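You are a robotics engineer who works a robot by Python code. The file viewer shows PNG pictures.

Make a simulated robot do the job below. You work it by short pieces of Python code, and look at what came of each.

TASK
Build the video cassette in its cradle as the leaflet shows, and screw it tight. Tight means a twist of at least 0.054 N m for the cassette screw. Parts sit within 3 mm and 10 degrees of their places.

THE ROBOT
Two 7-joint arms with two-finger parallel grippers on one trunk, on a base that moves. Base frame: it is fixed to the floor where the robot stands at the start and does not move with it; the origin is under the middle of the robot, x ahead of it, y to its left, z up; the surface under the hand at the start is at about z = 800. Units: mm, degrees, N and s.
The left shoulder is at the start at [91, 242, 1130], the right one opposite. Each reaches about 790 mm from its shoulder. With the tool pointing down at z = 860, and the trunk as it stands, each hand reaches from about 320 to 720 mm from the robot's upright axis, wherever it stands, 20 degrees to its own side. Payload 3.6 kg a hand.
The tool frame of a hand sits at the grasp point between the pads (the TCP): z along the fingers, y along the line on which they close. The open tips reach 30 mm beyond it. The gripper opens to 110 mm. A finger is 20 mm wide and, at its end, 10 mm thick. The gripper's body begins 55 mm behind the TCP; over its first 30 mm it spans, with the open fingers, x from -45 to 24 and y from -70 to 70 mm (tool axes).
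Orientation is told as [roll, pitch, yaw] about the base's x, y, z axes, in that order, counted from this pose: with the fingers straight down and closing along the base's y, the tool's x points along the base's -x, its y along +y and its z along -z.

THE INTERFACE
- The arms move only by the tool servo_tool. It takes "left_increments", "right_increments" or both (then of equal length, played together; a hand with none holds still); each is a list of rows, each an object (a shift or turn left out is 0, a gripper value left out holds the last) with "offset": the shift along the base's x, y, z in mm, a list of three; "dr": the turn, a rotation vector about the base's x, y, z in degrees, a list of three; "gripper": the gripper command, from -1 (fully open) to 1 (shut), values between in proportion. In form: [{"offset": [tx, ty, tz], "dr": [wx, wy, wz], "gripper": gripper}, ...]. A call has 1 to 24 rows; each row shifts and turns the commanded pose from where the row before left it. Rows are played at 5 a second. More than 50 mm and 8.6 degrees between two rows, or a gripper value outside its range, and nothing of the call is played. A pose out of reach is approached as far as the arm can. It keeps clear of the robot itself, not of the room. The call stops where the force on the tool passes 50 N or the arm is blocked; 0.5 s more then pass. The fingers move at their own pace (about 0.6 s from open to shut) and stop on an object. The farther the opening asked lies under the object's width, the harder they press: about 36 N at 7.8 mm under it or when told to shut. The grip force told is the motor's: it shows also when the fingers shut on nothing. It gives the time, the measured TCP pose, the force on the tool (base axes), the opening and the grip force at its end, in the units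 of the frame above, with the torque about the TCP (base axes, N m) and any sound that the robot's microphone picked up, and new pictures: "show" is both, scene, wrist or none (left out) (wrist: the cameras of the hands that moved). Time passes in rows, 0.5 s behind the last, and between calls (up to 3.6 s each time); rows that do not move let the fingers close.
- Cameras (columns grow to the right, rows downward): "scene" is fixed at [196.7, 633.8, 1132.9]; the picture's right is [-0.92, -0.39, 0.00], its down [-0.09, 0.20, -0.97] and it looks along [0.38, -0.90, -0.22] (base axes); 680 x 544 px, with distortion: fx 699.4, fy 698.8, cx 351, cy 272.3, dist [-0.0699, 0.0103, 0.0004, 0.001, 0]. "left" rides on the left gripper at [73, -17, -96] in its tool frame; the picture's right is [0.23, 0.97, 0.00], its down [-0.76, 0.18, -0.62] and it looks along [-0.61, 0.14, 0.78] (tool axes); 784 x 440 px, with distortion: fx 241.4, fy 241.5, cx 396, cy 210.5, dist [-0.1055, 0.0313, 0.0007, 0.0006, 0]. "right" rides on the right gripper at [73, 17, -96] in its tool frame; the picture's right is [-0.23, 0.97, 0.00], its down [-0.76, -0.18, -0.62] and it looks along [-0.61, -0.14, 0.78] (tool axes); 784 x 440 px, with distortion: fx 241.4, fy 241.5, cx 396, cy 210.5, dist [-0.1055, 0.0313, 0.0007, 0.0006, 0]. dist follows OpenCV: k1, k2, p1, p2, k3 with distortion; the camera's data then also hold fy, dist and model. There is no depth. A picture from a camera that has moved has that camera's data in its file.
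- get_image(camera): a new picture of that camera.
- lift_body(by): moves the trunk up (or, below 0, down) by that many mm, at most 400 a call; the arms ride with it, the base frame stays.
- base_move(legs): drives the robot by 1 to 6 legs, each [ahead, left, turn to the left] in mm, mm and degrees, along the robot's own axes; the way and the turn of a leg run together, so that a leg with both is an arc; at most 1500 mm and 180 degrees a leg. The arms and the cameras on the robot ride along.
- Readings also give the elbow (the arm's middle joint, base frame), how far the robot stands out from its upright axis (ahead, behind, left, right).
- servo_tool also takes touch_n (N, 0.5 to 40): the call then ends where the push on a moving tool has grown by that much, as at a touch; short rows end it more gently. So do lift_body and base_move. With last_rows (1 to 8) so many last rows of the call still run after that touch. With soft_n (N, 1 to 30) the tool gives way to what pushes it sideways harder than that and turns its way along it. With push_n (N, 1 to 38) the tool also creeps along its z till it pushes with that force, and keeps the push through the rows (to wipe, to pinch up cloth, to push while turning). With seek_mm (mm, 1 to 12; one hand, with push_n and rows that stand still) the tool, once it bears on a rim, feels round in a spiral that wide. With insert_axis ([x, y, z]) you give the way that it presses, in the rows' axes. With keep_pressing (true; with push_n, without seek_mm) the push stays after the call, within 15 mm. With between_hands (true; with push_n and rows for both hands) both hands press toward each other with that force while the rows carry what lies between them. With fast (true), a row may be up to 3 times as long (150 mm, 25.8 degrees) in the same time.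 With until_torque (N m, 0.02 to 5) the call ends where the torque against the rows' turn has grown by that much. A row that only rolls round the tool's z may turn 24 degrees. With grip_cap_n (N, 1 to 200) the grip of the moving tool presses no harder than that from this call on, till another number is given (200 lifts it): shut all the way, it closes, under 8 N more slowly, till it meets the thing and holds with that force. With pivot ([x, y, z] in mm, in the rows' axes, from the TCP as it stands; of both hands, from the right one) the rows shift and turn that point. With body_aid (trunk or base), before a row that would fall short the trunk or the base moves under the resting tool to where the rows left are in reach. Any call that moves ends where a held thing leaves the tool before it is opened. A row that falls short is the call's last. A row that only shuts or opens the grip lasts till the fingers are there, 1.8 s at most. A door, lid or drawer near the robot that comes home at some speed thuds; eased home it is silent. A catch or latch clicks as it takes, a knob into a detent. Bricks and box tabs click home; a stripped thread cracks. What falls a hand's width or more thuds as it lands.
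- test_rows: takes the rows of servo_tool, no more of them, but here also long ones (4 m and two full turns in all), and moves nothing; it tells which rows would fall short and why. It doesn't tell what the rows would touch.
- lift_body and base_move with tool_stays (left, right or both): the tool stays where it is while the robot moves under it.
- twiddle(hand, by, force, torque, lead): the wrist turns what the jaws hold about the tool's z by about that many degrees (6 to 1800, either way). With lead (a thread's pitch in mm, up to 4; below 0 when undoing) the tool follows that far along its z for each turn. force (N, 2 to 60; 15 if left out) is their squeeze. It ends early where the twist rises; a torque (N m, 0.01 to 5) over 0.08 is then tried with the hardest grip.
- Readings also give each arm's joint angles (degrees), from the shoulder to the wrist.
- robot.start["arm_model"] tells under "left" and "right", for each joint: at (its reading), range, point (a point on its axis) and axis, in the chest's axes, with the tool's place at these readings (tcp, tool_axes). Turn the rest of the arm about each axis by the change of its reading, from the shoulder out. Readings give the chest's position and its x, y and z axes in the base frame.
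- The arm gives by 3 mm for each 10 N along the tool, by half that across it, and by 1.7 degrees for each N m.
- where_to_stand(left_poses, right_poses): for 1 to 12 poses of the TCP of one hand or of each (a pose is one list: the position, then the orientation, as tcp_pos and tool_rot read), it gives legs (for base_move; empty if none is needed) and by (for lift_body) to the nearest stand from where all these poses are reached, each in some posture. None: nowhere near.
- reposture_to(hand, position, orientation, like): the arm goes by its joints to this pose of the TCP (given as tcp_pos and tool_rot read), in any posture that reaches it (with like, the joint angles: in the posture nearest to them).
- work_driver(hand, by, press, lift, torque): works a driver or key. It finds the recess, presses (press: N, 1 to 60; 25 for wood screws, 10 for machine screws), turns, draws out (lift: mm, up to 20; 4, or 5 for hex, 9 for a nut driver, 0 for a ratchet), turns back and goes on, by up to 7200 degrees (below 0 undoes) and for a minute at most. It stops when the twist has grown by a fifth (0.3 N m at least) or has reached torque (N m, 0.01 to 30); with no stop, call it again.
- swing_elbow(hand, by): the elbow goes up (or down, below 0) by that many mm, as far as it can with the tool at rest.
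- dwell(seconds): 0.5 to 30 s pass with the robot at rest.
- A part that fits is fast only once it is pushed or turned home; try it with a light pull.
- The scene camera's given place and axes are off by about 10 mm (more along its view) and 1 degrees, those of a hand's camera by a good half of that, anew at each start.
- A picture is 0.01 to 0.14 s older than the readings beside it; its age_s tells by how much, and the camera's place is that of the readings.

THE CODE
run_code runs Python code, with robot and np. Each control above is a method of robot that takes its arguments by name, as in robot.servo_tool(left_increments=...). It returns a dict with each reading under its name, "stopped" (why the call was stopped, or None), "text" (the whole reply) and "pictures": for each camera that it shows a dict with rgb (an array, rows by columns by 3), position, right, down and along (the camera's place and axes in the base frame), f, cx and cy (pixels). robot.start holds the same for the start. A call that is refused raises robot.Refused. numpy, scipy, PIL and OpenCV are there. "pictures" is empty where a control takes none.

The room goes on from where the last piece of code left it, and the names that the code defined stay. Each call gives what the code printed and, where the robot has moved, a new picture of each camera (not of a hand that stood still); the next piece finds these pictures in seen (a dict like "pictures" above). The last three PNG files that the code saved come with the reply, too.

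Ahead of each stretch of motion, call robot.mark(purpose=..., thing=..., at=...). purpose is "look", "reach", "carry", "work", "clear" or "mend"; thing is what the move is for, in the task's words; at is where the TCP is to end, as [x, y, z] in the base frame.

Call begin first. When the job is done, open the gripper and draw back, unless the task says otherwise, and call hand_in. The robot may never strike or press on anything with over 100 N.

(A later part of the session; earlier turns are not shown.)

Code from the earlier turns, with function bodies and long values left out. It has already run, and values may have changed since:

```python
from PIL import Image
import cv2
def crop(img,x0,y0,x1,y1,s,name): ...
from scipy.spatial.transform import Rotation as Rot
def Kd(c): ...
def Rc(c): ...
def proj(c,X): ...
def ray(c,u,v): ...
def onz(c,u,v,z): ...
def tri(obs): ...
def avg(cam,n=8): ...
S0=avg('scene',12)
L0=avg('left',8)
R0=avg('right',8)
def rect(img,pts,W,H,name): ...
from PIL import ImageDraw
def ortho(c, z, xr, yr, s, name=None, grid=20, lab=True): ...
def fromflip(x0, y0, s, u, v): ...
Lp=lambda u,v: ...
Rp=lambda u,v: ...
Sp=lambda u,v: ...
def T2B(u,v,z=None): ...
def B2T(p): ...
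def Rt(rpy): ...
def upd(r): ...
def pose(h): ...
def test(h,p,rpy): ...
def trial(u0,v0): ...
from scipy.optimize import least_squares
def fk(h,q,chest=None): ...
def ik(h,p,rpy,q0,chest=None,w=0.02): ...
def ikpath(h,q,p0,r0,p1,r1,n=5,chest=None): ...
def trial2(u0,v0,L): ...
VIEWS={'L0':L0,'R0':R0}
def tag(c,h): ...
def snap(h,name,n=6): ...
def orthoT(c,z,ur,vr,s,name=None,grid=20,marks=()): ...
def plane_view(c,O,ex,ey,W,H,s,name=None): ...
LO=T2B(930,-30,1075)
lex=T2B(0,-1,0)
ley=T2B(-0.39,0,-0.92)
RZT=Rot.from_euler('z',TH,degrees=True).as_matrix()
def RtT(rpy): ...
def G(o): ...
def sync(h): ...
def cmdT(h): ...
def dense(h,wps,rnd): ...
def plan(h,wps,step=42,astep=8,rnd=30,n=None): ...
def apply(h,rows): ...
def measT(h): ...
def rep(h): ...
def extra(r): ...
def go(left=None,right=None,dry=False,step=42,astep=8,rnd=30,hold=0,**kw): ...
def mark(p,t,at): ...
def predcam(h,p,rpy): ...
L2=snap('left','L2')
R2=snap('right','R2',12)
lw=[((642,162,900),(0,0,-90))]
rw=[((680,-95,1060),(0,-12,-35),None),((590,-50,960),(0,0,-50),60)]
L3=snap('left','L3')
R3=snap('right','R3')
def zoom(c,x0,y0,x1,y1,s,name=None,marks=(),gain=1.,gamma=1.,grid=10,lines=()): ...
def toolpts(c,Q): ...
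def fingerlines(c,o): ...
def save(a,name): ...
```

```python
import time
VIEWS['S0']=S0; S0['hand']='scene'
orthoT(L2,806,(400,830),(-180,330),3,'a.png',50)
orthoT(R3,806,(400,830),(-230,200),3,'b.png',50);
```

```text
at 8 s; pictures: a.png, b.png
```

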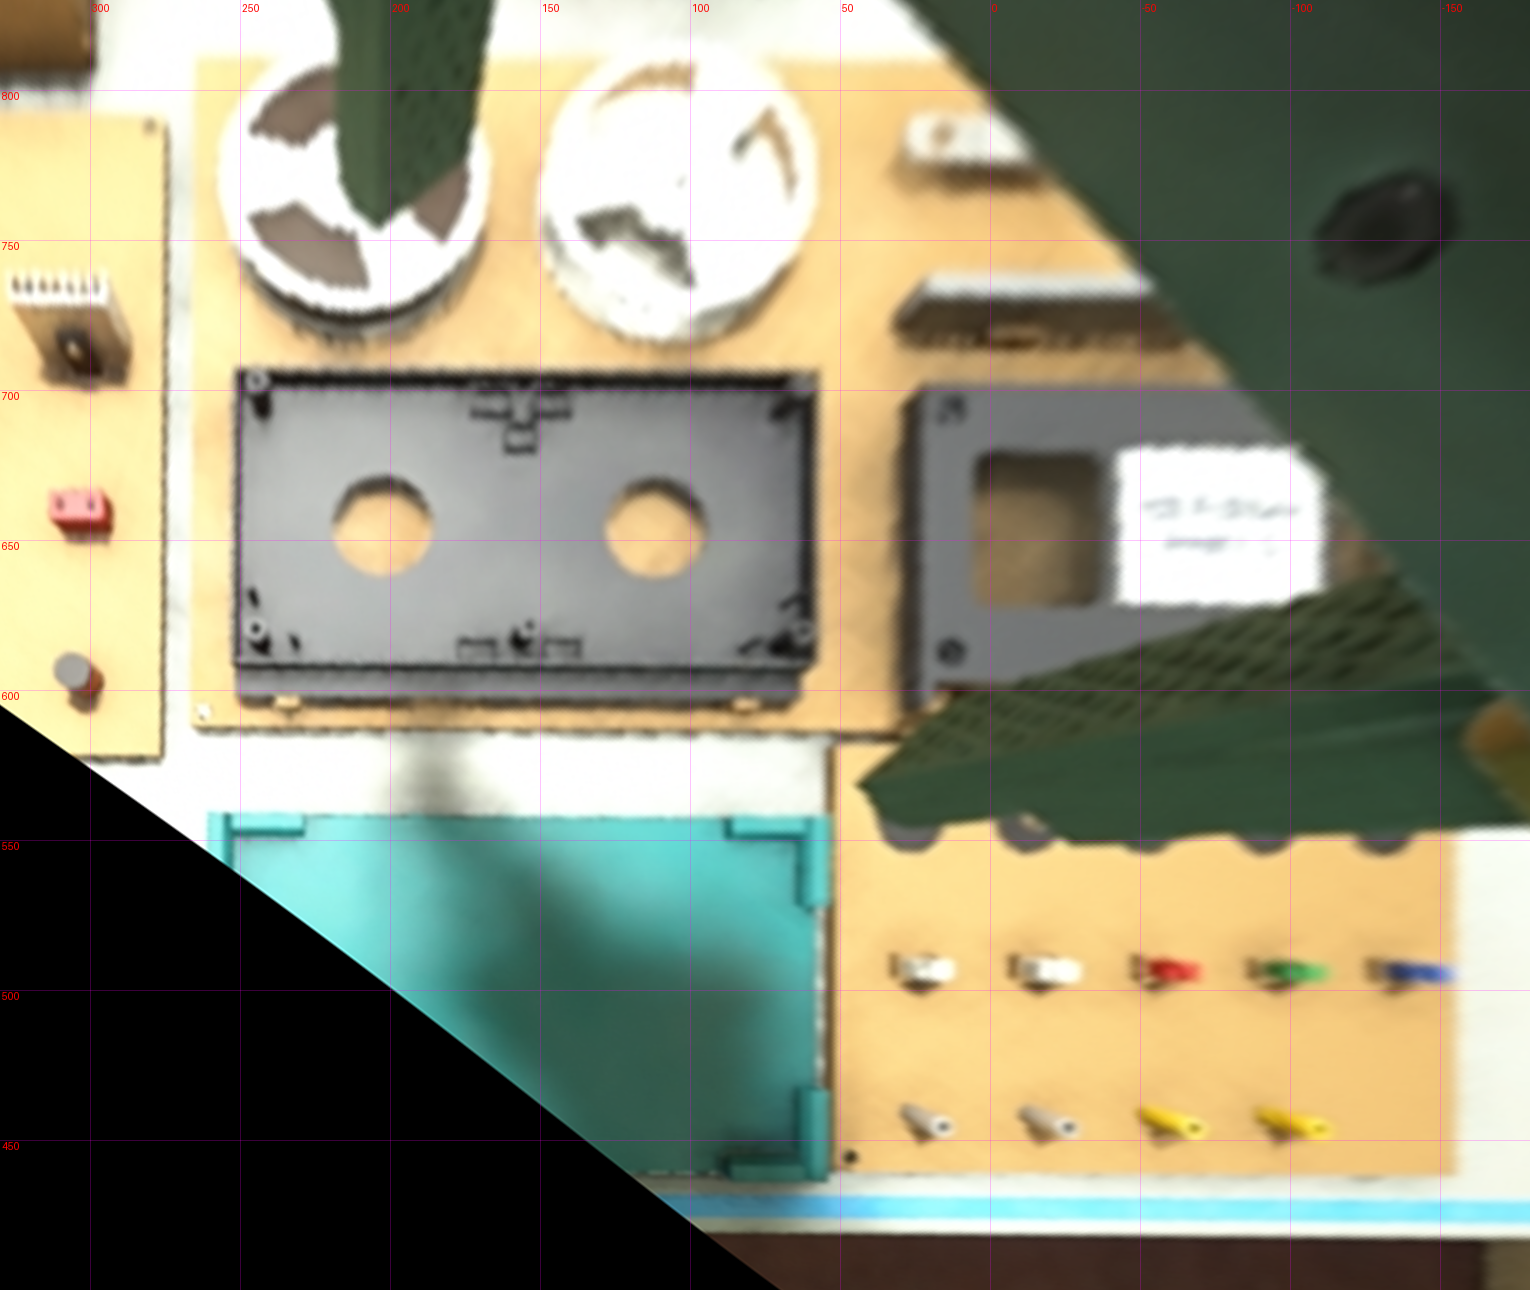

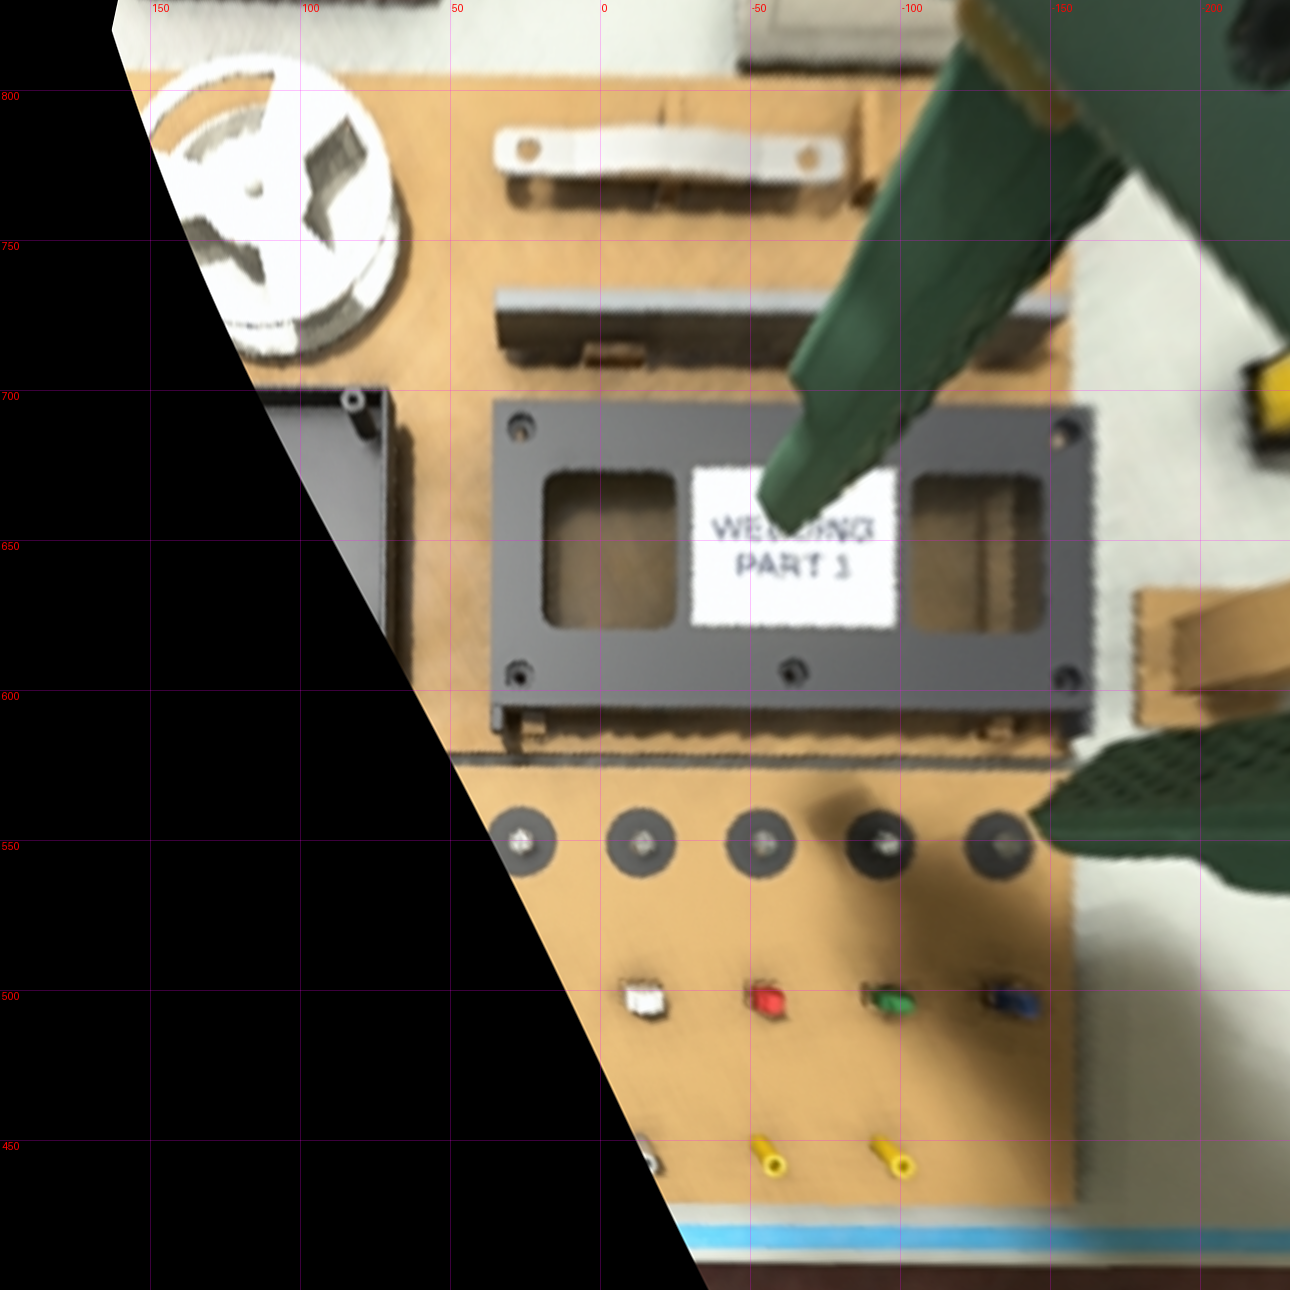

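```python
OBS={}   # (view,point)->(u,v,sigma)
def addT(vn,z,ur,vr,s,d,sig=.5,cam=None):
    c=cam or VIEWS[vn]
    for k,(a,b) in d.items():
        OBS[(vn,k)]=tuple(proj(c,T2B(ur[1]-(b+.5)/s,vr[1]-(a+.5)/s,z))[0])+(sig,)
def addB(vn,d,sig=.5):
    for k,(a,b) in d.items(): OBS[(vn,k)]=tuple(proj(VIEWS[vn],[750-b/2.5,300-a/2.5,806])[0])+(sig,)
def addC(vn,x0,y0,s,d,sig=.5):
    for k,(a,b) in d.items(): OBS[(vn,k)]=(x0+(a+.5)/s-.5,y0+(b+.5)/s-.5,sig)
addT('L2',806,(400,830),(-180,330),3,dict(hL=(383,526),hR=(657,527),sA=(203,712),sB=(851,1157),lBL=(951,409),lFL=(951,652),labTL=(1117,447),labBL=(1117,604),spL=(943,135),g1=(943,1126),g2=(1069,1127),y1=(1196,1127),y2=(1321,1128),bBL=(256,379),bFL=(256,629),bFR=(805,630),sC=(150,126)))
addT('R3',806,(400,830),(-230,200),3,dict(d1=(521,842),d2=(641,843),d3=(761,844),d4=(881,845),d5=(1000,846),lBL=(521,427),lFL=(519,674),lC=(793,672),lFR=(1067,680),lBR=(1067,432),labTL=(692,467),labBL=(692,626),labBR=(897,627),spL=(528,150),spR=(808,158),y1=(775,1165),y2=(903,1166),bBR=(352,400),pipE=(254,188),hb1=(1136,591),hb2=(1136,725)))
addT('L3',818,(570,720),(40,280),6,dict(hL=(455,417),hR=(972,421),bBL=(223,157),bFL=(220,648),bC=(758,643),bFR=(1293,658),bBR=(1295,167)))
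OBS[('L3','d1')]=(295.4,232.3,.5); OBS[('L3','sC')]=(660.5,16.5,1.5)
addT('L1',808,(400,850),(-250,300),2.5,dict(d1=(675,731),d2=(773,731),d3=(872,731),d4=(970,732),d5=(1069,732),hL=(233,486),hR=(459,486),sB=(623,1013),sD=(1119,683),sE=(1123,106),lFL=(694,581),lC=(910,581),lFR=(1129,583),lBR=(1133,384),labTL=(829,414),labTR=(996,414),labBL=(829,545),labBR=(995,545),g1=(686,974),g2=(789,974),y1=(893,973),hb1=(1183,521),hb2=(1183,637)))
addT('R1',808,(400,850),(-250,300),2.5,dict(d1=(695,761),d2=(793,762),d3=(892,762),d4=(991,763),d5=(1089,763),hL=(240,512),sB=(644,1042),sD=(1141,714),sE=(1142,147),sA=(110,673),sC=(69,190),lBL=(681,402),lC=(898,602),lFR=(1116,606),lBR=(1119,403),labTL=(814,435),labTR=(984,436),labBL=(814,566),labBR=(984,567),spL=(695,190),spR=(922,191),g1=(678,997),g2=(781,998),y1=(884,999),y2=(988,1000),hb1=(1215,556),hb2=(1215,671)))
addB('L0',dict(d1=(1114,531),d2=(1208,562),d3=(1302,593),d4=(1396,625),hL=(772,150),lFL=(1183,378),lC=(1391,443),sB=(977,786)))
addB('R0',dict(d1=(1127,554),d2=(1220,586),d3=(1315,617),d4=(1409,648),hR=(986,242),lFL=(1157,391),lC=(1370,457),lBL=(1226,203),sB=(990,807)))
addC('S0',270,190,6,dict(d1=(559,1083),d2=(677,1032),d3=(789,984),d4=(895,938),d5=(995,896),lBL=(150,876),lFL=(382,944),lC=(625,851),lFR=(847,770),lBR=(620,716),g1=(928,1118),g2=(1044,1060),y1=(1153,1006),y2=(1256,959),labTL=(349,831),labTR=(519,769),labBR=(660,807),labBL=(497,871)))
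addC('S0',100,290,6,dict(hL=(630,577),hR=(974,455),bC=(919,477),sA=(560,805),pipE=(686,311)))
# plate screws seen by both hand cameras
save(np.vstack([np.hstack([zoom(c,x-15,y-15,x+15,y+15,12,gamma=.5,grid=5) for x,y in xy]) for c,xy in ((R2,[(222,306),(282,300),(471,274),(560,258)]),(L2,[(239,257),(320,270),(499,292),(557,298)]))]),'a.png')
```

```text
at 8 s; pictures: a.png
```

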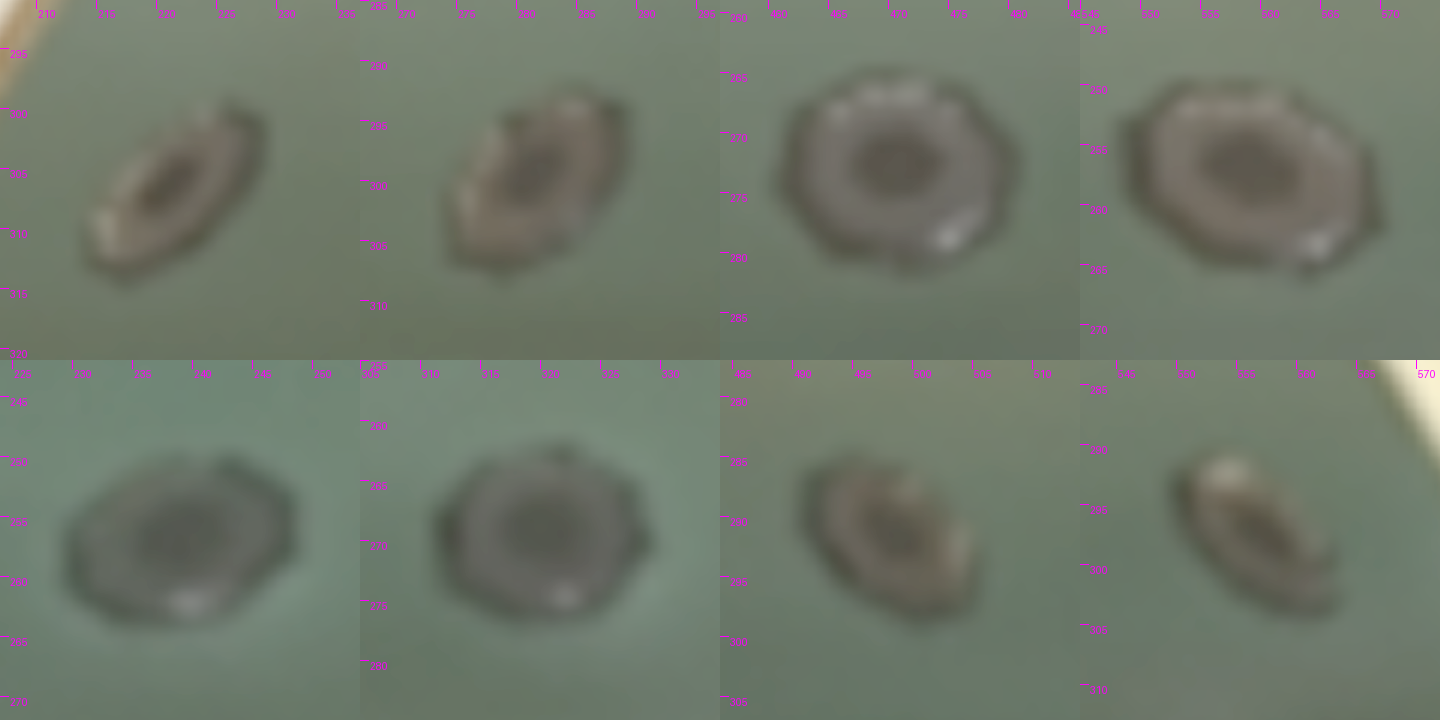

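```python
from scipy.sparse import lil_matrix
NOM={}
for h,sg in (('left',-1),('right',1)):
    A=np.array([[-sg*.2275,.9738,0],[-.7615,-sg*.178,-.6233],[-.607,-sg*.1418,.7819]]); u_,s_,v_=np.linalg.svd(A); NOM[h]=[np.array([73.,17*sg,-96]),u_@v_]
def renom():
    for h in NOM:
        vs=[c for c in VIEWS.values() if c['hand']==h]
        t=np.mean([Rt(c['rot']).T@(c['position']-c['tcp']) for c in vs],0); w=len(vs)/(len(vs)+6)
        NOM[h][0]=w*t+(1-w)*np.array([73.,17*(1 if h=='right' else -1),-96])
        NOM[h][1]=Rot.from_matrix([Rc(c)@Rt(c['rot']) for c in vs]).mean().as_matrix()
renom(); print(NOM)
def toolprior(c):
    # mean of the TCP reading and the camera's reading
    t,Rm=NOM[c['hand']]; R1_=Rt(c['rot']); R2_=Rc(c).T@Rm
    R=Rot.from_matrix([R1_,R2_]).mean().as_matrix()
    return (c['tcp']+c['position']-R2_@t)/2,R
GOBS=[('right','s',-2,221.3,306.9),('right','s',-1,281.1,299.5),('right','s',1,470.75,272.7),('right','s',2,558.9,257.0),
('left','s',-2,239.2,256.7),('left','s',-1,320.4,269.25),('left','s',1,498.4,291.6),('left','s',2,556.8,297.5),
('right','f',(1,-55.1),302.4,181.6),('right','f',(-1,-55.1),316.0,205.7),('right','f',(1,55.1),484.6,139.7),('right','f',(-1,55.1),484.6,170),
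('right','f',(1,-30.15),339.6,173.6),('right','f',(-1,-30.15),349.4,197.9),('right','f',(1,30.15),441.1,149.3),('right','f',(-1,30.15),444.3,177.9),
('left','f',(1,-54.9),305,143.7),('left','f',(-1,-54.9),305.7,172.9),('left','f',(1,54.9),482.7,180),('left','f',(-1,54.9),471.4,203.6)]
def pj(q,c):
    x=q[...,0]/q[...,2]; y=q[...,1]/q[...,2]; k1,k2,p1,p2,k3=c['dist']
    r2=x*x+y*y; d=1+k1*r2+k2*r2**2
    return np.stack([c['f']*(x*d+2*p1*x*y+p2*(r2+2*x*x))+c['cx'],c['fy']*(y*d+p1*(r2+2*y*y)+2*p2*x*y)+c['cy']],-1)
rv=lambda w:Rot.from_rotvec(np.radians(w)).as_matrix()
PT={}; CAL={}; MNT={'left':np.zeros(6),'right':np.zeros(6)}; DV={}; GP=np.array([24,-57,22,47,10,0,30,0,0.]); EXTRA=[]
def mount(h,m=None):
    m=MNT[h] if m is None else m
    return NOM[h][0]+m[:3], rv(m[3:6])@NOM[h][1]
def mkcal(c,p,R):
    d=dict(c); t,Rm=mount(c['hand']); Rw=Rm@R.T
    d.update(position=p+R@t,right=Rw[0],down=Rw[1],along=Rw[2],P=p,R=R); return d
def BA(verbose=True,sp=.45,sr=.07):
    global GP
    cnt={}
    for (v,k) in OBS: cnt[k]=cnt.get(k,0)+1
    pts=[k for k in cnt if cnt[k]>=2]; vs=sorted({v for v,k in OBS if k in pts})
    for k in pts:
        if k not in PT: PT[k]=tri([(CAL.get(v,VIEWS[v]),)+o[:2] for (v,kk),o in OBS.items() if kk==k])[0]
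    pri={v:(toolprior(VIEWS[v]) if VIEWS[v]['hand']!='scene' else (VIEWS[v]['position'],Rc(VIEWS[v]))) for v in vs}
    x0=np.r_[MNT['left'],MNT['right'],GP,np.concatenate([DV.get(v,np.zeros(6)) for v in vs]),np.concatenate([PT[k] for k in pts])]
    o1=12+len(GP); o2=o1+6*len(vs); pi={k:i for i,k in enumerate(pts)}
    ob={v:[(k,o) for (vv,k),o in OBS.items() if vv==v and k in pi] for v in vs}
    oi={v:np.array([pi[k] for k,o in ob[v]]) for v in vs}; oa={v:np.array([o for k,o in ob[v]]) for v in vs}
    def f(x,detail=False):
        M={'left':mount('left',x[:6]),'right':mount('right',x[6:12])}; g=x[12:o1]; X=x[o2:].reshape(-1,3); res=[]; det={}
        for i,v in enumerate(vs):
            c=VIEWS[v]; d=x[o1+6*i:o1+6*i+6]; p,R=pri[v]
            if c['hand']=='scene':
                pos=p+d[:3]; Rw=rv(d[3:])@R; res.append(d/np.array([12,12,12,1,1,1]))
            else:
                R=rv(d[3:])@R; t,Rm=M[c['hand']]; pos=p+d[:3]+R@t; Rw=Rm@R.T; res.append(d/np.array([sp]*3+[sr]*3))
            e=pj((X[oi[v]]-pos)@Rw.T,c)-oa[v][:,:2]; det[v]=e
            e=e/oa[v][:,2:3]; n=np.linalg.norm(e,axis=1,keepdims=True)+1e-9
            res.append((e*np.sqrt(4*np.log1p(n*n/4))/n).ravel())
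        ge=[]
        for h,kind,a,u,v in GOBS:
            t,Rm=M[h]; c=L0 if h=='left' else R0
            if kind=='s': Q=np.array([g[0],np.sign(a)*g[1+abs(a)]+g[7],g[1]]); sg=.3
            else: Q=np.array([a[0]*g[4]+g[8],a[1]+np.sign(a[1])*g[5],g[6]]); sg=.7
            e=pj(Rm@(Q-t),c)-[u,v]; res.append(e/sg); ge.append(e)
        res.append(np.r_[x[:12]/np.array([5,5,5,.7,.7,.7]*2),(g[4]-10)/1,g[5]/.7,(g[6]-30)/1,g[7]/.2,g[8]/.3])
        for fn in EXTRA: res.append(np.atleast_1d(fn(lambda k:B2T(X[pi[k]]))))
        if detail: return det,ge
        return np.concatenate(res)
    s=least_squares(f,x0,method='lm' if len(x0)<600 else 'trf'); x=s.x
    cov=np.linalg.pinv(s.jac.T@s.jac); sd=np.sqrt(np.diag(cov))
    MNT['left']=x[:6]; MNT['right']=x[6:12]; GP=x[12:o1]
    for k in pts: PT[k]=x[o2+3*pi[k]:o2+3*pi[k]+3]
    det,ge=f(x,True)
    for i,v in enumerate(vs):
        d=x[o1+6*i:o1+6*i+6]; DV[v]=d; p,R=pri[v]; c=VIEWS[v]
        if c['hand']=='scene':
            Rw=rv(d[3:])@R; CAL[v]=dict(c,position=p+d[:3],right=Rw[0],down=Rw[1],along=Rw[2])
        else: CAL[v]=mkcal(c,p+d[:3],rv(d[3:])@R)
        if verbose: print(v,d.round(2),'rms',np.sqrt((det[v]**2).mean()).round(2),[(k,e.round(1).tolist()) for (k,o),e in zip(ob[v],det[v]) if np.linalg.norm(e)>2.5*o[2]])
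    print('cost',round(s.cost,1),'L',MNT['left'].round(2),sd[:6].round(2),'\nR',MNT['right'].round(2),sd[6:12].round(2),'\nGP',GP.round(2))
    if verbose: print('grip',np.round(ge,1).tolist())
    return {k:sd[o2+3*pi[k]:o2+3*pi[k]+3] for k in pts}
SD=BA()
for k in sorted(PT): print(k,B2T(PT[k]).round(1),SD[k].round(1))
```

```text
{'left': [array([ 72.61035224, -17.21424871, -96.04145246]), array([[ 2.28285812e-01,  9.73594121e-01,  2.75133096e-04],
       [-7.60942721e-01,  1.78600136e-01, -6.23753290e-01],
       [-6.07331675e-01,  1.42184666e-01,  7.81621237e-01]])], 'right': [array([ 72.76974928,  16.84251934, -96.21352405]), array([[-2.28318216e-01,  9.73586392e-01,  5.74244448e-04],
       [-7.60797240e-01, -1.78048390e-01, -6.24088399e-01],
       [-6.07501730e-01, -1.42927633e-01,  7.81353531e-01]])]}
L0 [ 0.05  0.02  0.01  0.   -0.01 -0.01] rms 0.18 []
L1 [-0.22 -0.12 -0.    0.01  0.05 -0.  ] rms 0.2 []
L2 [-0.32  0.44  0.04  0.03  0.01 -0.07] rms 0.18 []
L3 [ 0.   -0.14  0.03 -0.01  0.01  0.02] rms 0.16 []
R0 [-0.18 -0.11 -0.05 -0.01  0.02 -0.01] rms 0.19 []
R1 [ 0.51 -0.08  0.13 -0.02 -0.07  0.01] rms 0.22 []
R3 [ 0.15 -0.02 -0.16 -0.01 -0.01 -0.02] rms 0.15 []
S0 [ 5.29  6.89  1.54  0.21  0.44 -1.36] rms 0.3 [('labBR', [1.3, 0.6])]
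cost 37.5 L [ 3.6   0.47 -4.81  0.2   0.3  -0.68] [0.62 0.34 1.2  0.11 0.08 0.06] 
R [ 0.19  2.09 -0.69  0.44 -0.09 -0.82] [0.62 0.28 1.19 0.11 0.09 0.05] 
GP [ 2.362e+01 -6.295e+01  2.499e+01  4.545e+01  9.750e+00  6.700e-01
  3.024e+01  1.900e-01  4.000e-02]
grip [[-0.0, -0.0], [0.2, 0.3], [-0.1, -0.1], [-0.0, 0.0], [0.1, -0.0], [-0.2, -0.1], [0.1, -0.1], [0.1, -0.0], [-0.3, -0.3], [-0.5, -0.5], [-0.1, 0.2], [0.7, -0.4], [-0.6, -1.2], [0.8, -0.2], [-0.4, -0.0], [0.5, -0.1], [0.7, 1.6], [0.0, 0.8], [0.3, 0.2], [-0.4, 0.2]]
bBL [690.2 244.2 834.3] [2.  0.7 4.6]
bBR [687.2  76.  833.2] [0.6 0.6 1.5]
bC [613.6 161.2 833. ] [0.5 0.7 1.6]
bFL [613.8 245.6 832.2] [0.5 0.6 2.3]
bFR [610.4  77.  833.2] [0.6 1.4 2.2]
d1 [553.8  27.5 805.8] [0.4 0.5 1.4]
d2 [553.2 -12.4 805.7] [0.5 0.5 1.5]
d3 [552.6 -52.5 805.8] [0.5 0.6 1.5]
d4 [551.8 -92.4 806. ] [0.5 0.6 1.5]
d5 [ 551.  -132.3  806. ] [0.6 0.8 1.6]
g1 [454.5  29.4 822. ] [0.5 0.6 1.4]
g2 [453.8 -10.6 822.4] [0.5 0.6 1.4]
hL [652.1 205.3 815.5] [0.5 0.6 1.6]
hR [650.4 115.3 815.3] [0.5 0.7 1.5]
hb1 [ 638.8 -185.3  799.1] [0.8 1.5 2.3]
hb2 [ 592.1 -185.3  798. ] [0.7 1.3 2.1]
lBL [682.4  25.4 826.3] [0.6 0.6 1.5]
lBR [ 679.3 -143.6  827. ] [0.8 1.2 1.8]
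lC [605.6 -57.6 826. ] [0.5 0.6 1.5]
lFL [605.7  26.9 826.4] [0.5 0.5 1.5]
lFR [ 602.5 -141.8  826.5] [0.6 0.9 1.6]
labBL [619.8 -26.4 826.3] [0.5 0.6 1.5]
labBR [619.5 -90.5 825.3] [0.6 0.9 1.8]
labTL [669.2 -26.9 826.8] [0.6 0.7 1.6]
labTR [669.  -91.6 826.6] [0.9 1.1 1.7]
pipE [759.6 108.6 824. ] [1.  0.7 1.6]
sA [593.3 266.8 805.8] [0.6 0.7 1.6]
sB [439.7  49.3 805.3] [0.5 0.5 1.5]
sC [791.9 282.2 807.7] [2.2 0.8 2.7]
sD [ 571.1 -153.6  804.9] [0.8 1.3 2.3]
sE [ 803.7 -156.9  806.3] [2.2 2.2 3.1]
spL [774.7  22.5 820. ] [1.3 0.9 2. ]
spR [774.4 -67.8 816.9] [2.4 1.7 3.2]
y1 [453.3 -50.8 822.7] [0.5 0.5 1.4]
y2 [452.3 -90.9 822.3] [0.6 0.6 1.4]
at 8 s; pictures: none, as the robot has not moved
```

```python
def frame(u,v,yaw,z=0): return (np.array([u,v,z],float),yaw)
def F2T(F,Q):
    Q=np.array(Q,float); c,s=np.cos(np.radians(F[1])),np.sin(np.radians(F[1]))
    return np.stack([c*Q[...,0]-s*Q[...,1],s*Q[...,0]+c*Q[...,1],Q[...,2]],-1)+F[0]
def T2F(F,Q):
    Q=np.array(Q,float)-F[0]; c,s=np.cos(np.radians(F[1])),np.sin(np.radians(F[1]))
    return np.stack([c*Q[...,0]+s*Q[...,1],-s*Q[...,0]+c*Q[...,1],Q[...,2]],-1)
def TB(Q): return np.array(Q,float)@RZT.T
def pT(c,Q): return proj(c,TB(np.atleast_2d(Q)))
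def seg(pts,n=12):
    pts=np.array(pts,float); return np.vstack([np.linspace(a,b,n) for a,b in zip(pts[:-1],pts[1:])])
def rectl(a0,a1,b0,b1,z): return seg([[a0,b0,z],[a0,b1,z],[a1,b1,z],[a1,b0,z],[a0,b0,z]])
def circ(a,b,z,r,n=33): t=np.linspace(0,2*np.pi,n); return np.c_[a+r*np.cos(t),b+r*np.sin(t),np.full(n,z)]
def onzT(c,u,v,z): return B2T(onz(c,u,v,z))
SH0=frame(651.25,160.3,-1.1)
model=[rectl(-46.5,46.5,-93.5,93.5,825),rectl(-56,46.5,-93.5,93.5,812),rectl(-56,-46.5,-93.5,93.5,815)]
zoom(CAL['S0'],140,335,325,425,8,'a.png',gamma=.6,lines=[pT(CAL['S0'],F2T(SH0,m)) for m in model])
zoom(CAL['L3'],320,0,540,250,5.5,'b.png',gamma=.7,lines=[pT(CAL['L3'],F2T(SH0,m)) for m in model])
save(np.vstack([orthoT(CAL[v],818,(425,575),(45,275),4.5,None,10) for v in('L1','R1')]),'c.png')
```

```text
at 8 s; pictures: a.png, b.png, c.png
```

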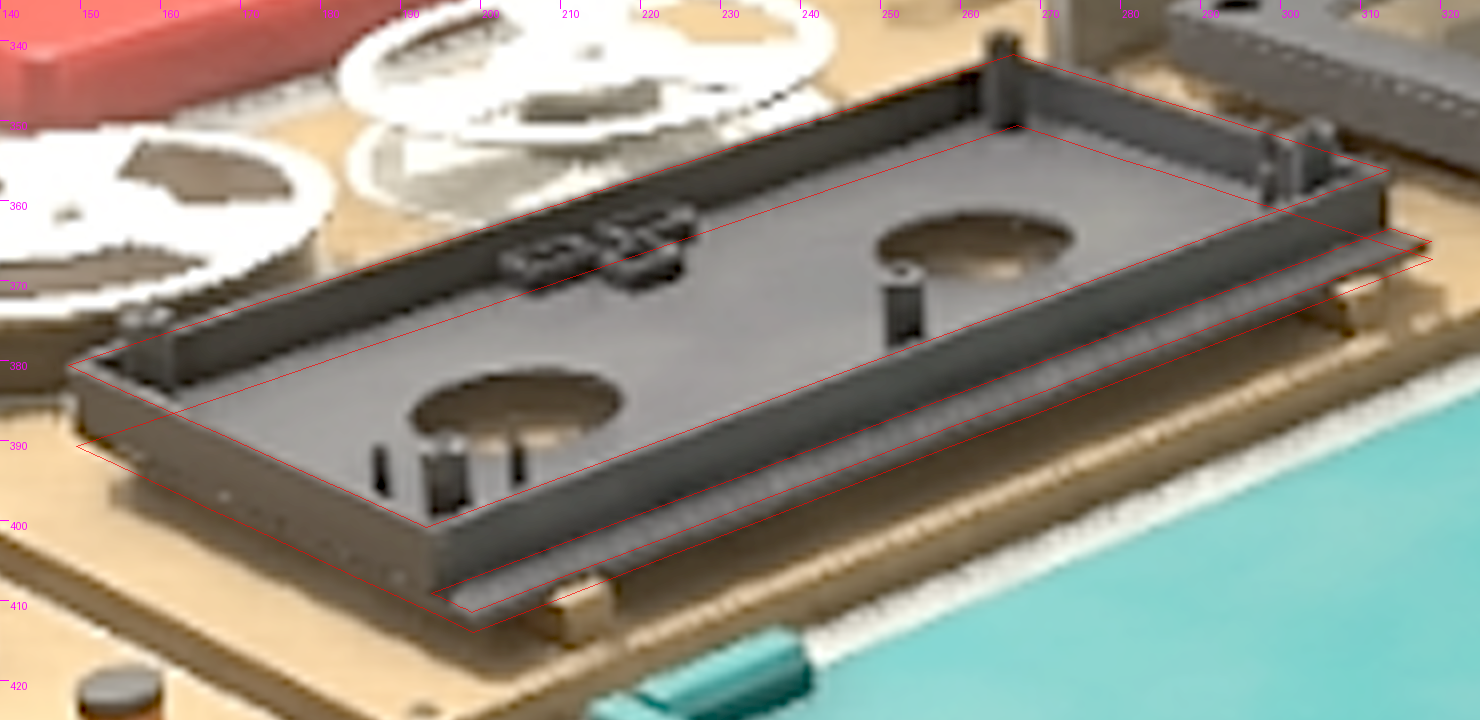

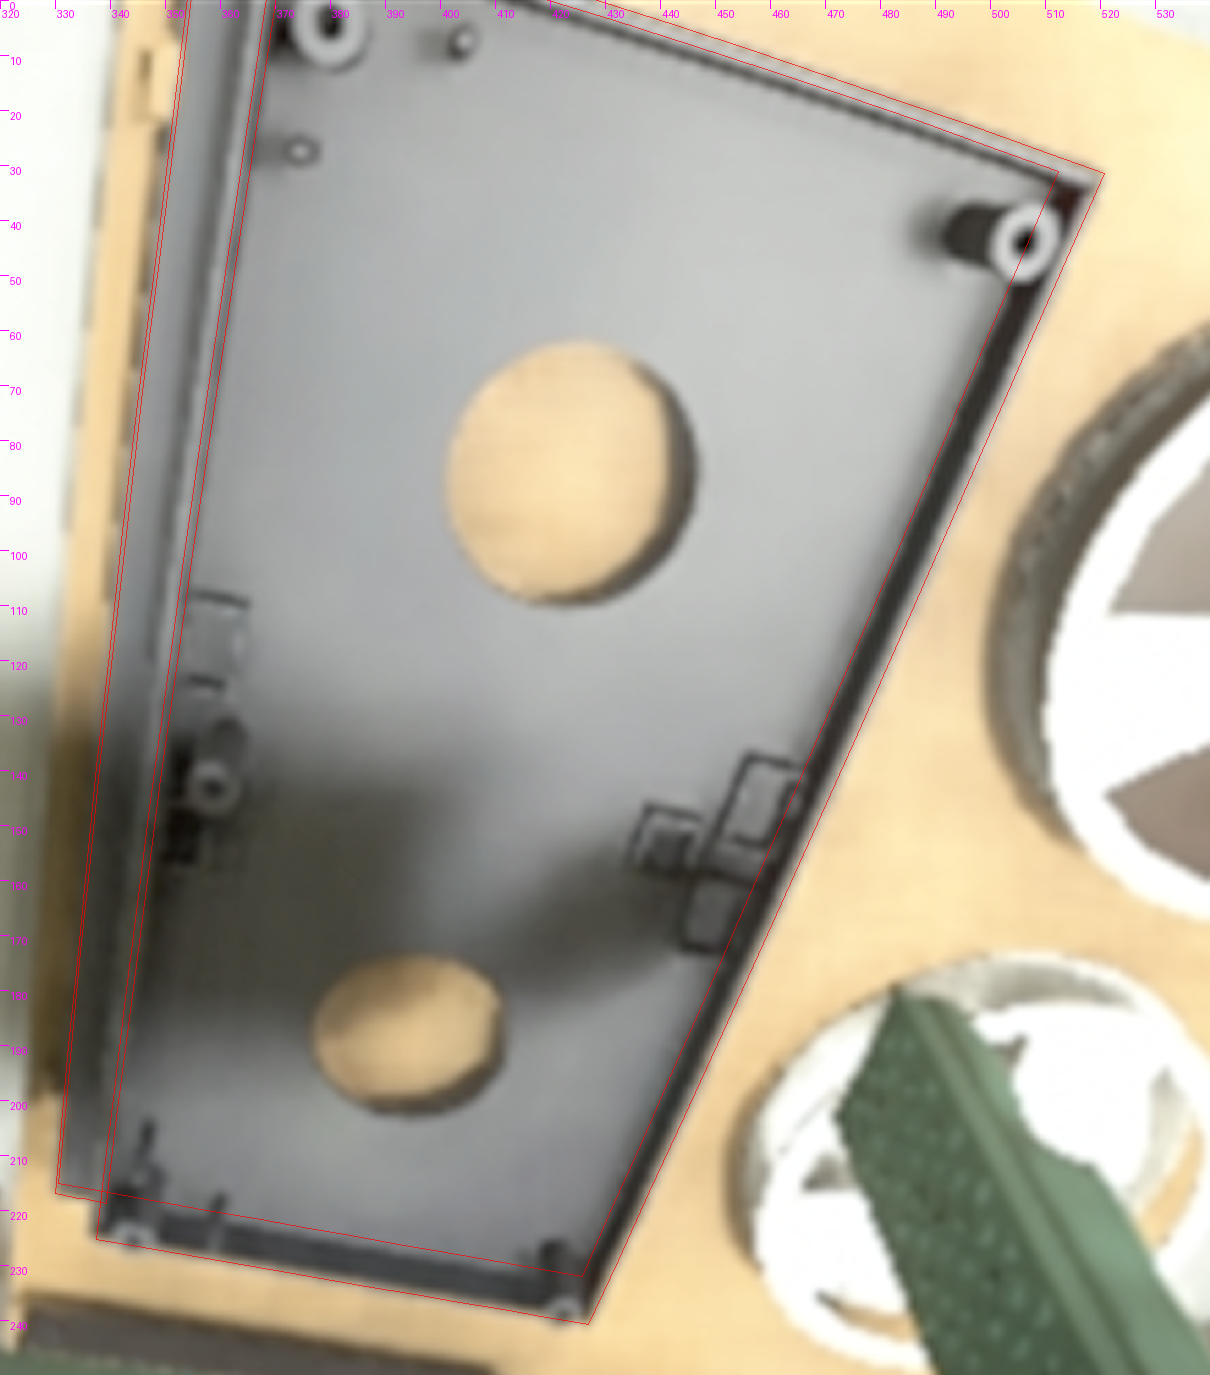

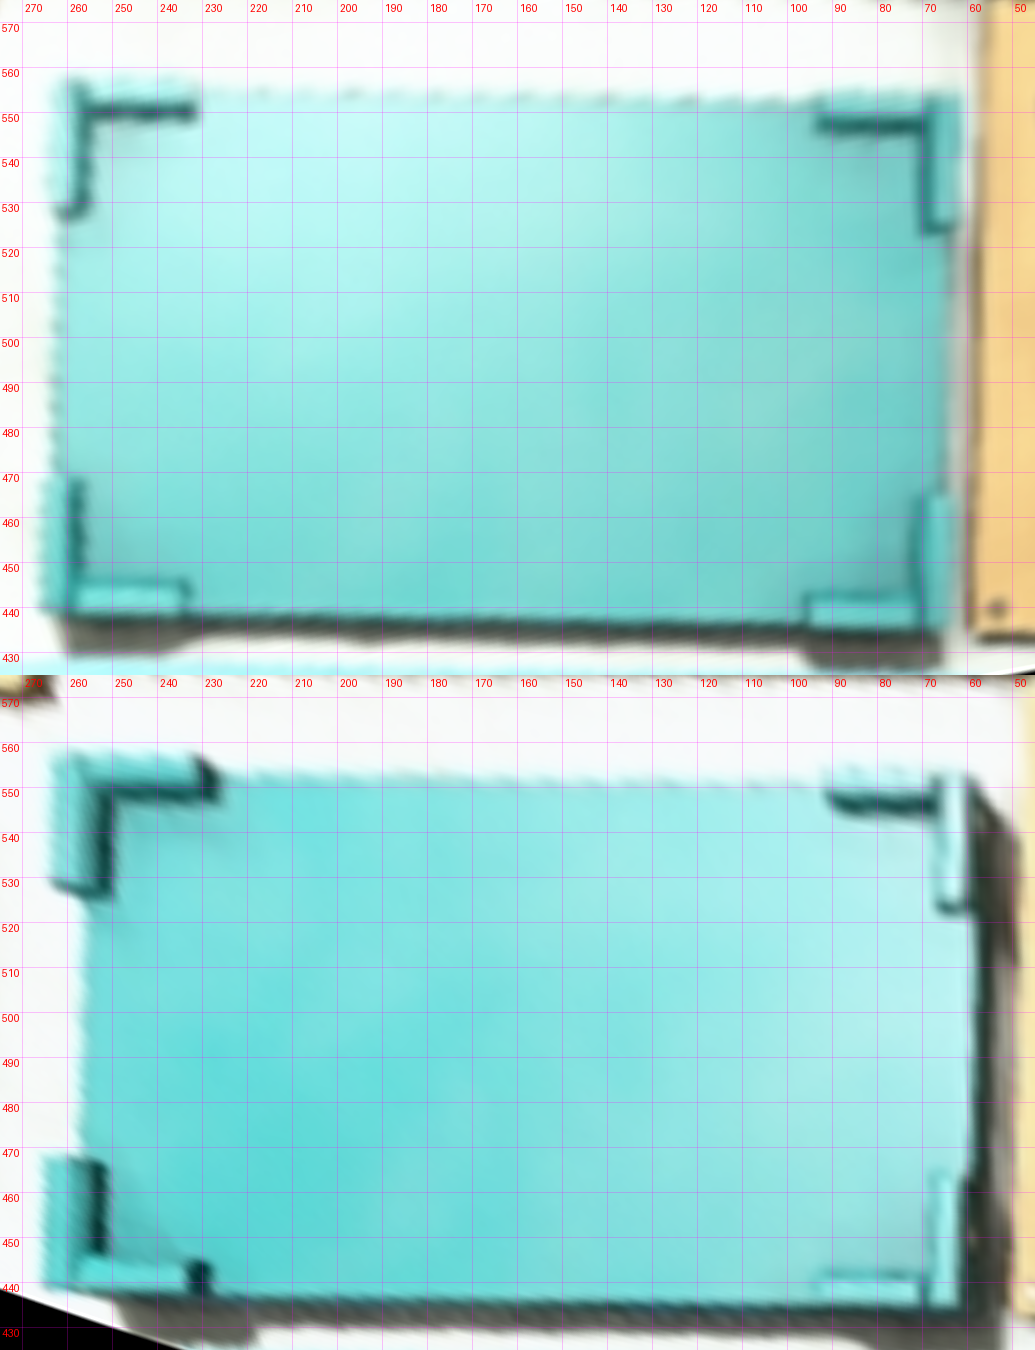

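```python
CR=frame(495.5,163.7,-1.0)
def cradle_model():
    m=[rectl(-58.3,58.3,-100.3,100.3,812)]
    for a in(-1,1):
        for b in(-1,1):
            m.append(seg([[a*58.3,b*100.3,818],[a*58.3,b*69,818],[a*52.3,b*69,818],[a*52.3,b*94.3,818],[a*28.5,b*94.3,818],[a*28.5,b*100.3,818],[a*58.3,b*100.3,818]]))
    return m
ln=lambda v,F,ms:[pT(CAL[v],F2T(F,m)) for m in ms]
zoom(CAL['S0'],208,362,428,482,6.5,'a.png',gamma=.8,lines=ln('S0',CR,cradle_model()))
zoom(CAL['L2'],210,0,460,140,5.5,'b.png',gamma=.7,lines=ln('L2',CR,cradle_model()))
zoom(CAL['L3'],150,0,320,230,5,'c.png',gamma=.7,lines=ln('L3',CR,cradle_model()));
```

```text
at 8 s; pictures: a.png, b.png, c.png
```

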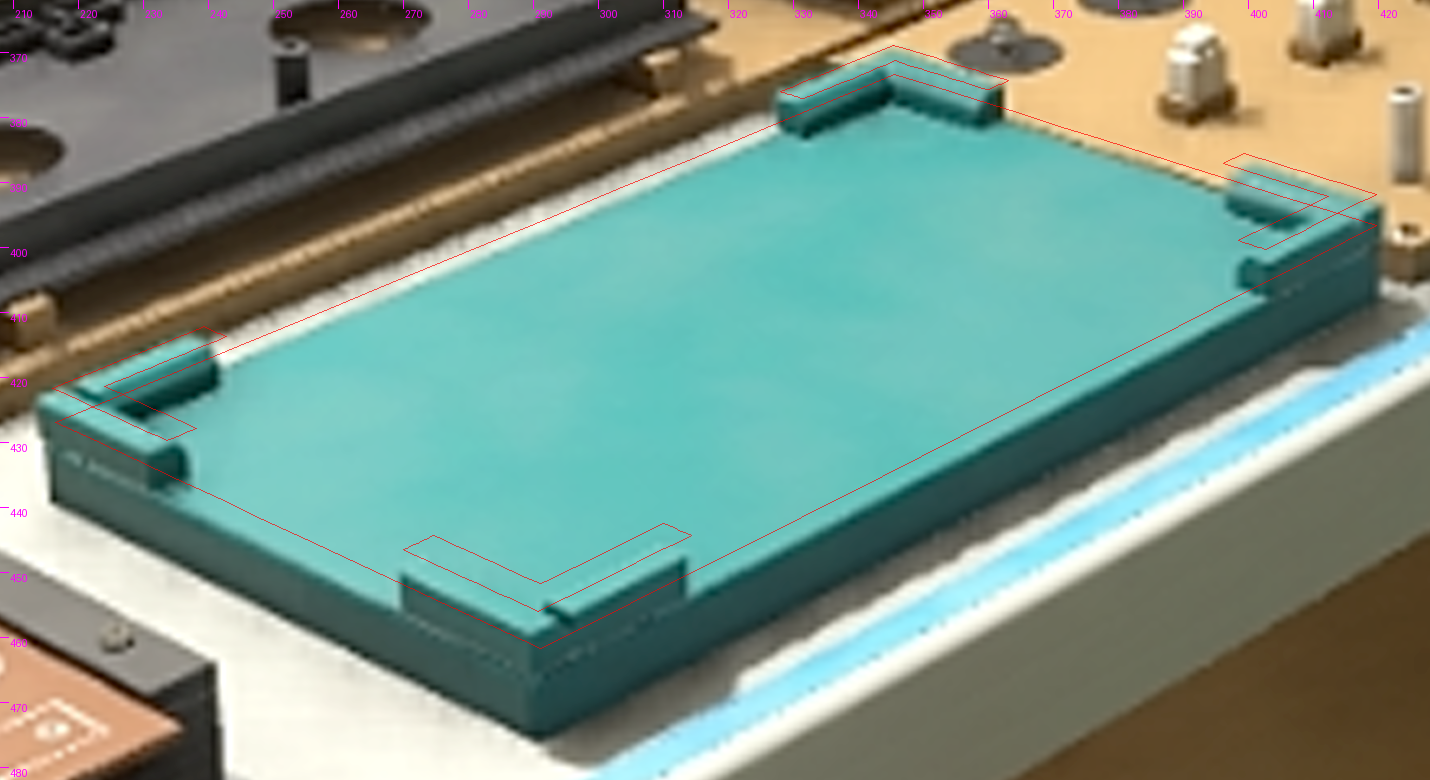

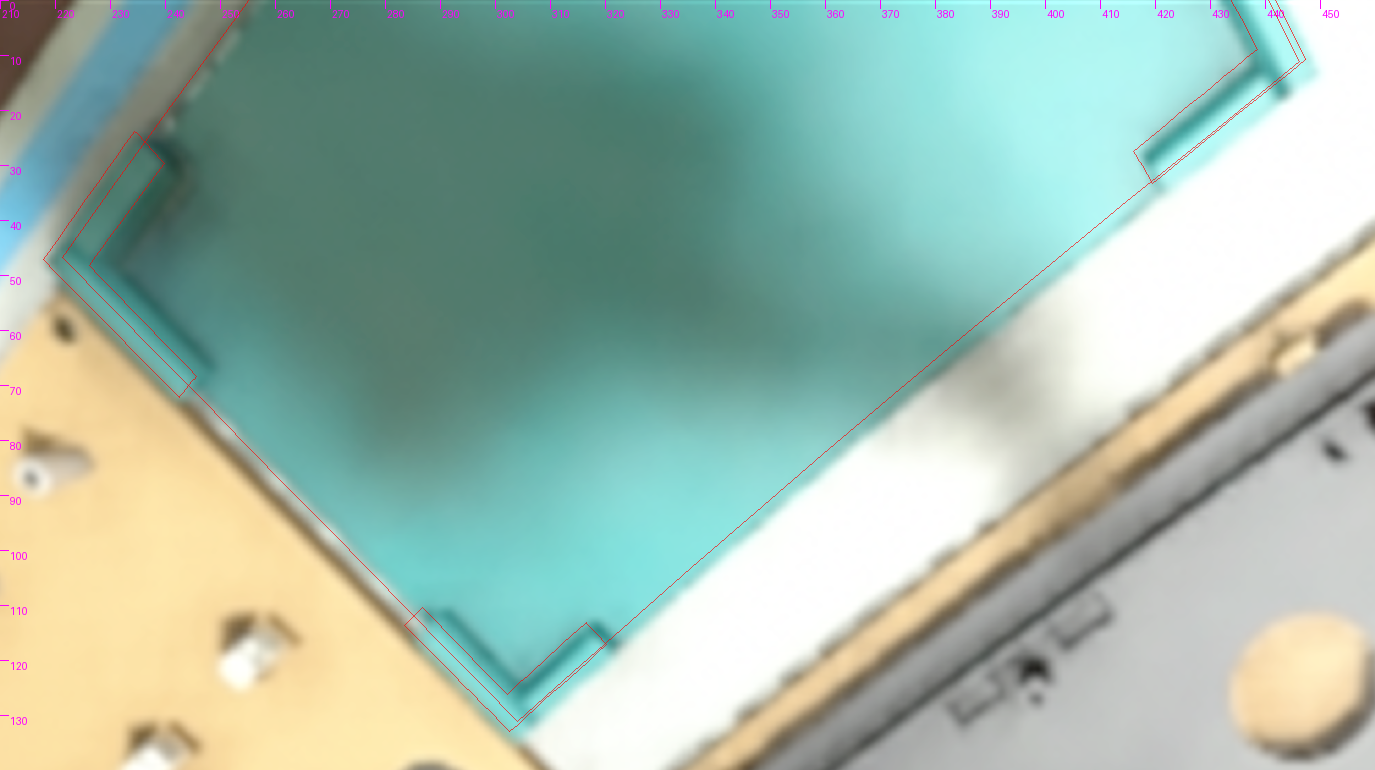

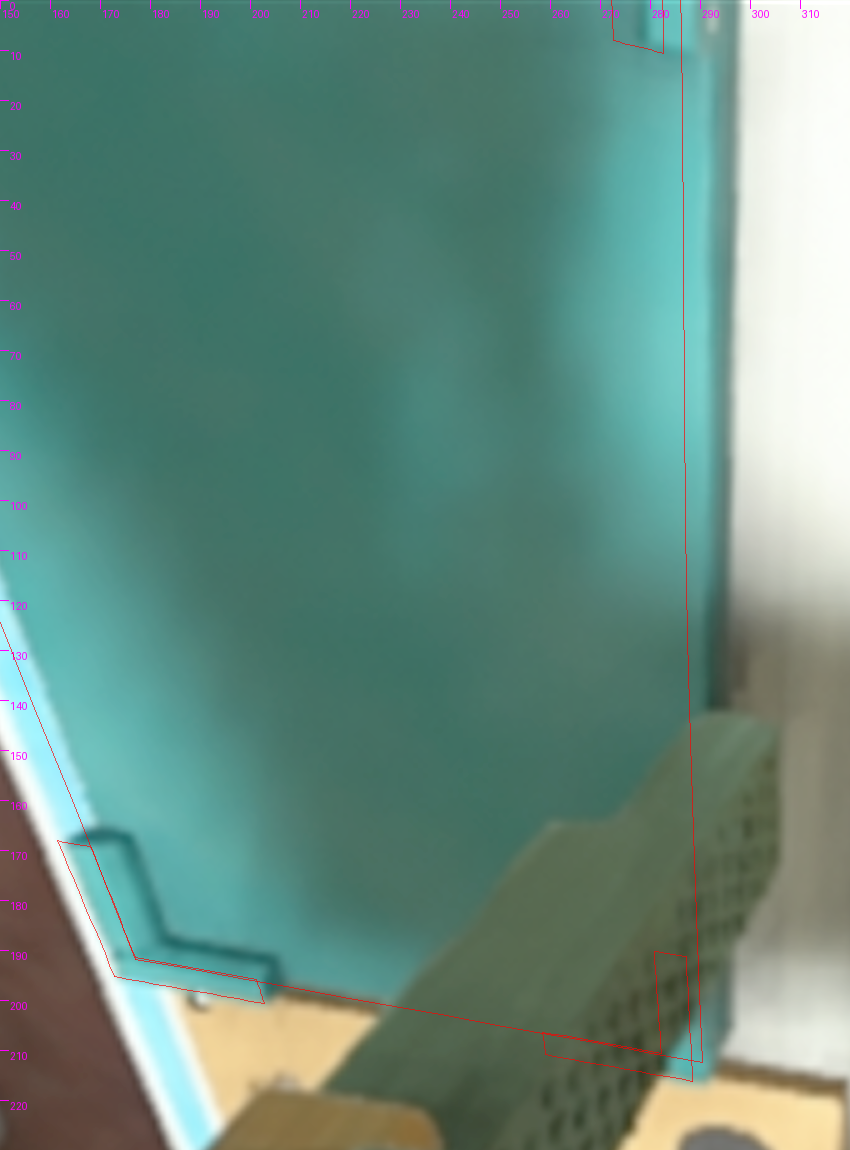

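```python
def addP(vn,d,sig=.5):
    for k,(a,b) in d.items(): OBS[(vn,k)]=(a,b,sig)
addP('S0',dict(cBL=(213.8,423.1),cBR=(345.4,369.5),cFR=(420.6,393.8),cFL=(290.8,459.2)))
addP('L2',dict(cBL=(449.5,13.1),cBR=(304.2,134.9),cFR=(219.5,46.9)))
addP('L3',dict(cFR=(174.2,195),cBR=(292.4,216.2)))
addT('L1',818,(425,575),(45,275),4.5,dict(cBL=(53,79),cBR=(962,96),cFR=(950,629),cFL=(41,612)),cam=CAL['L1'])
addT('R1',818,(425,575),(45,275),4.5,dict(cBL=(51,79),cBR=(966,100),cFR=(957,632),cFL=(43,614)),cam=CAL['R1'])
SD=BA()
def PTT(k): return B2T(PT[k])
for k in ('cBL','cBR','cFR','cFL','hL','hR','d1','bC','bBL','bBR'): print(k,PTT(k).round(1),SD[k].round(1))
def vheight(c,Q,px):
    zs=np.arange(-30,30,.05); uv=pT(c,np.c_[np.full(len(zs),Q[0]),np.full(len(zs),Q[1]),Q[2]+zs]); return Q[2]+zs[np.argmin(np.linalg.norm(uv-px,axis=1))]
print(vheight(CAL['S0'],PTT('cFL'),(290.8,465.2)),vheight(CAL['S0'],PTT('cFL'),(290.8,475.5)))
print(np.mean([PTT(k) for k in('cBL','cBR','cFR','cFL')],0), B2T(CAL['L3']['P']),cmdT('left'),B2T(CAL['R3']['P']),cmdT('right'))
```

```text
L0 [ 0.05 -0.01  0.02 -0.   -0.01 -0.01] rms 0.18 []
L1 [-0.19 -0.1   0.1   0.    0.04 -0.01] rms 0.21 []
L2 [-0.38  0.4   0.13  0.03  0.03 -0.06] rms 0.24 []
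L3 [-0.   -0.12 -0.02 -0.01 -0.01  0.02] rms 0.2 []
R0 [-0.2  -0.08 -0.05 -0.01  0.03 -0.  ] rms 0.19 []
R1 [ 0.54 -0.04  0.06 -0.03 -0.07  0.  ] rms 0.23 []
R3 [ 0.17 -0.07 -0.25 -0.02 -0.01 -0.01] rms 0.16 []
S0 [ 6.95  6.68  3.11  0.33  0.36 -1.3 ] rms 0.3 [('labBR', [1.3, 0.6])]
cost 43.5 L [ 3.45  0.42 -4.77  0.17  0.28 -0.68] [0.61 0.34 1.19 0.11 0.08 0.05] 
R [ 0.02  2.18 -0.61  0.41 -0.04 -0.82] [0.61 0.27 1.19 0.11 0.08 0.05] 
GP [ 2.337e+01 -6.279e+01  2.505e+01  4.555e+01  9.740e+00  6.400e-01
  3.024e+01  2.000e-01  1.000e-02]
grip [[-0.0, -0.0], [0.1, 0.3], [-0.1, -0.1], [0.0, 0.0], [0.1, -0.0], [-0.2, -0.1], [0.1, -0.1], [0.1, -0.0], [-0.3, -0.3], [-0.5, -0.5], [-0.1, 0.2], [0.7, -0.5], [-0.6, -1.2], [0.8, -0.2], [-0.5, -0.0], [0.4, -0.1], [0.7, 1.6], [0.1, 0.8], [0.3, 0.2], [-0.4, 0.2]]
cBL [558.2 264.1 816.2] [0.6 0.6 1.5]
cBR [554.6  60.6 815.3] [0.5 0.6 1.4]
cFR [435.   63.4 815.5] [0.5 0.5 1.4]
cFL [438.6 266.4 816. ] [0.6 0.7 1.5]
hL [652.1 205.3 815.1] [0.5 0.6 1.6]
hR [650.5 115.2 814.9] [0.5 0.7 1.5]
d1 [553.9  27.5 805.5] [0.4 0.5 1.4]
bC [613.6 161.2 832.9] [0.5 0.7 1.5]
bBL [690.3 244.2 834. ] [2.  0.7 4.6]
bBR [687.2  75.8 832.9] [0.6 0.6 1.4]
809.4592269148566 798.6092269148564
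[496.59345559 163.6180782  815.74289447] [641.15201703 160.79775538 899.93491951] (array([642., 162., 900.]), array([  0.,   0., -90.])) [588.9168621  -49.925472   961.04492075] (array([590., -50., 960.]), array([  0.,   0., -50.]))
at 8 s; pictures: none, as the robot has not moved
```

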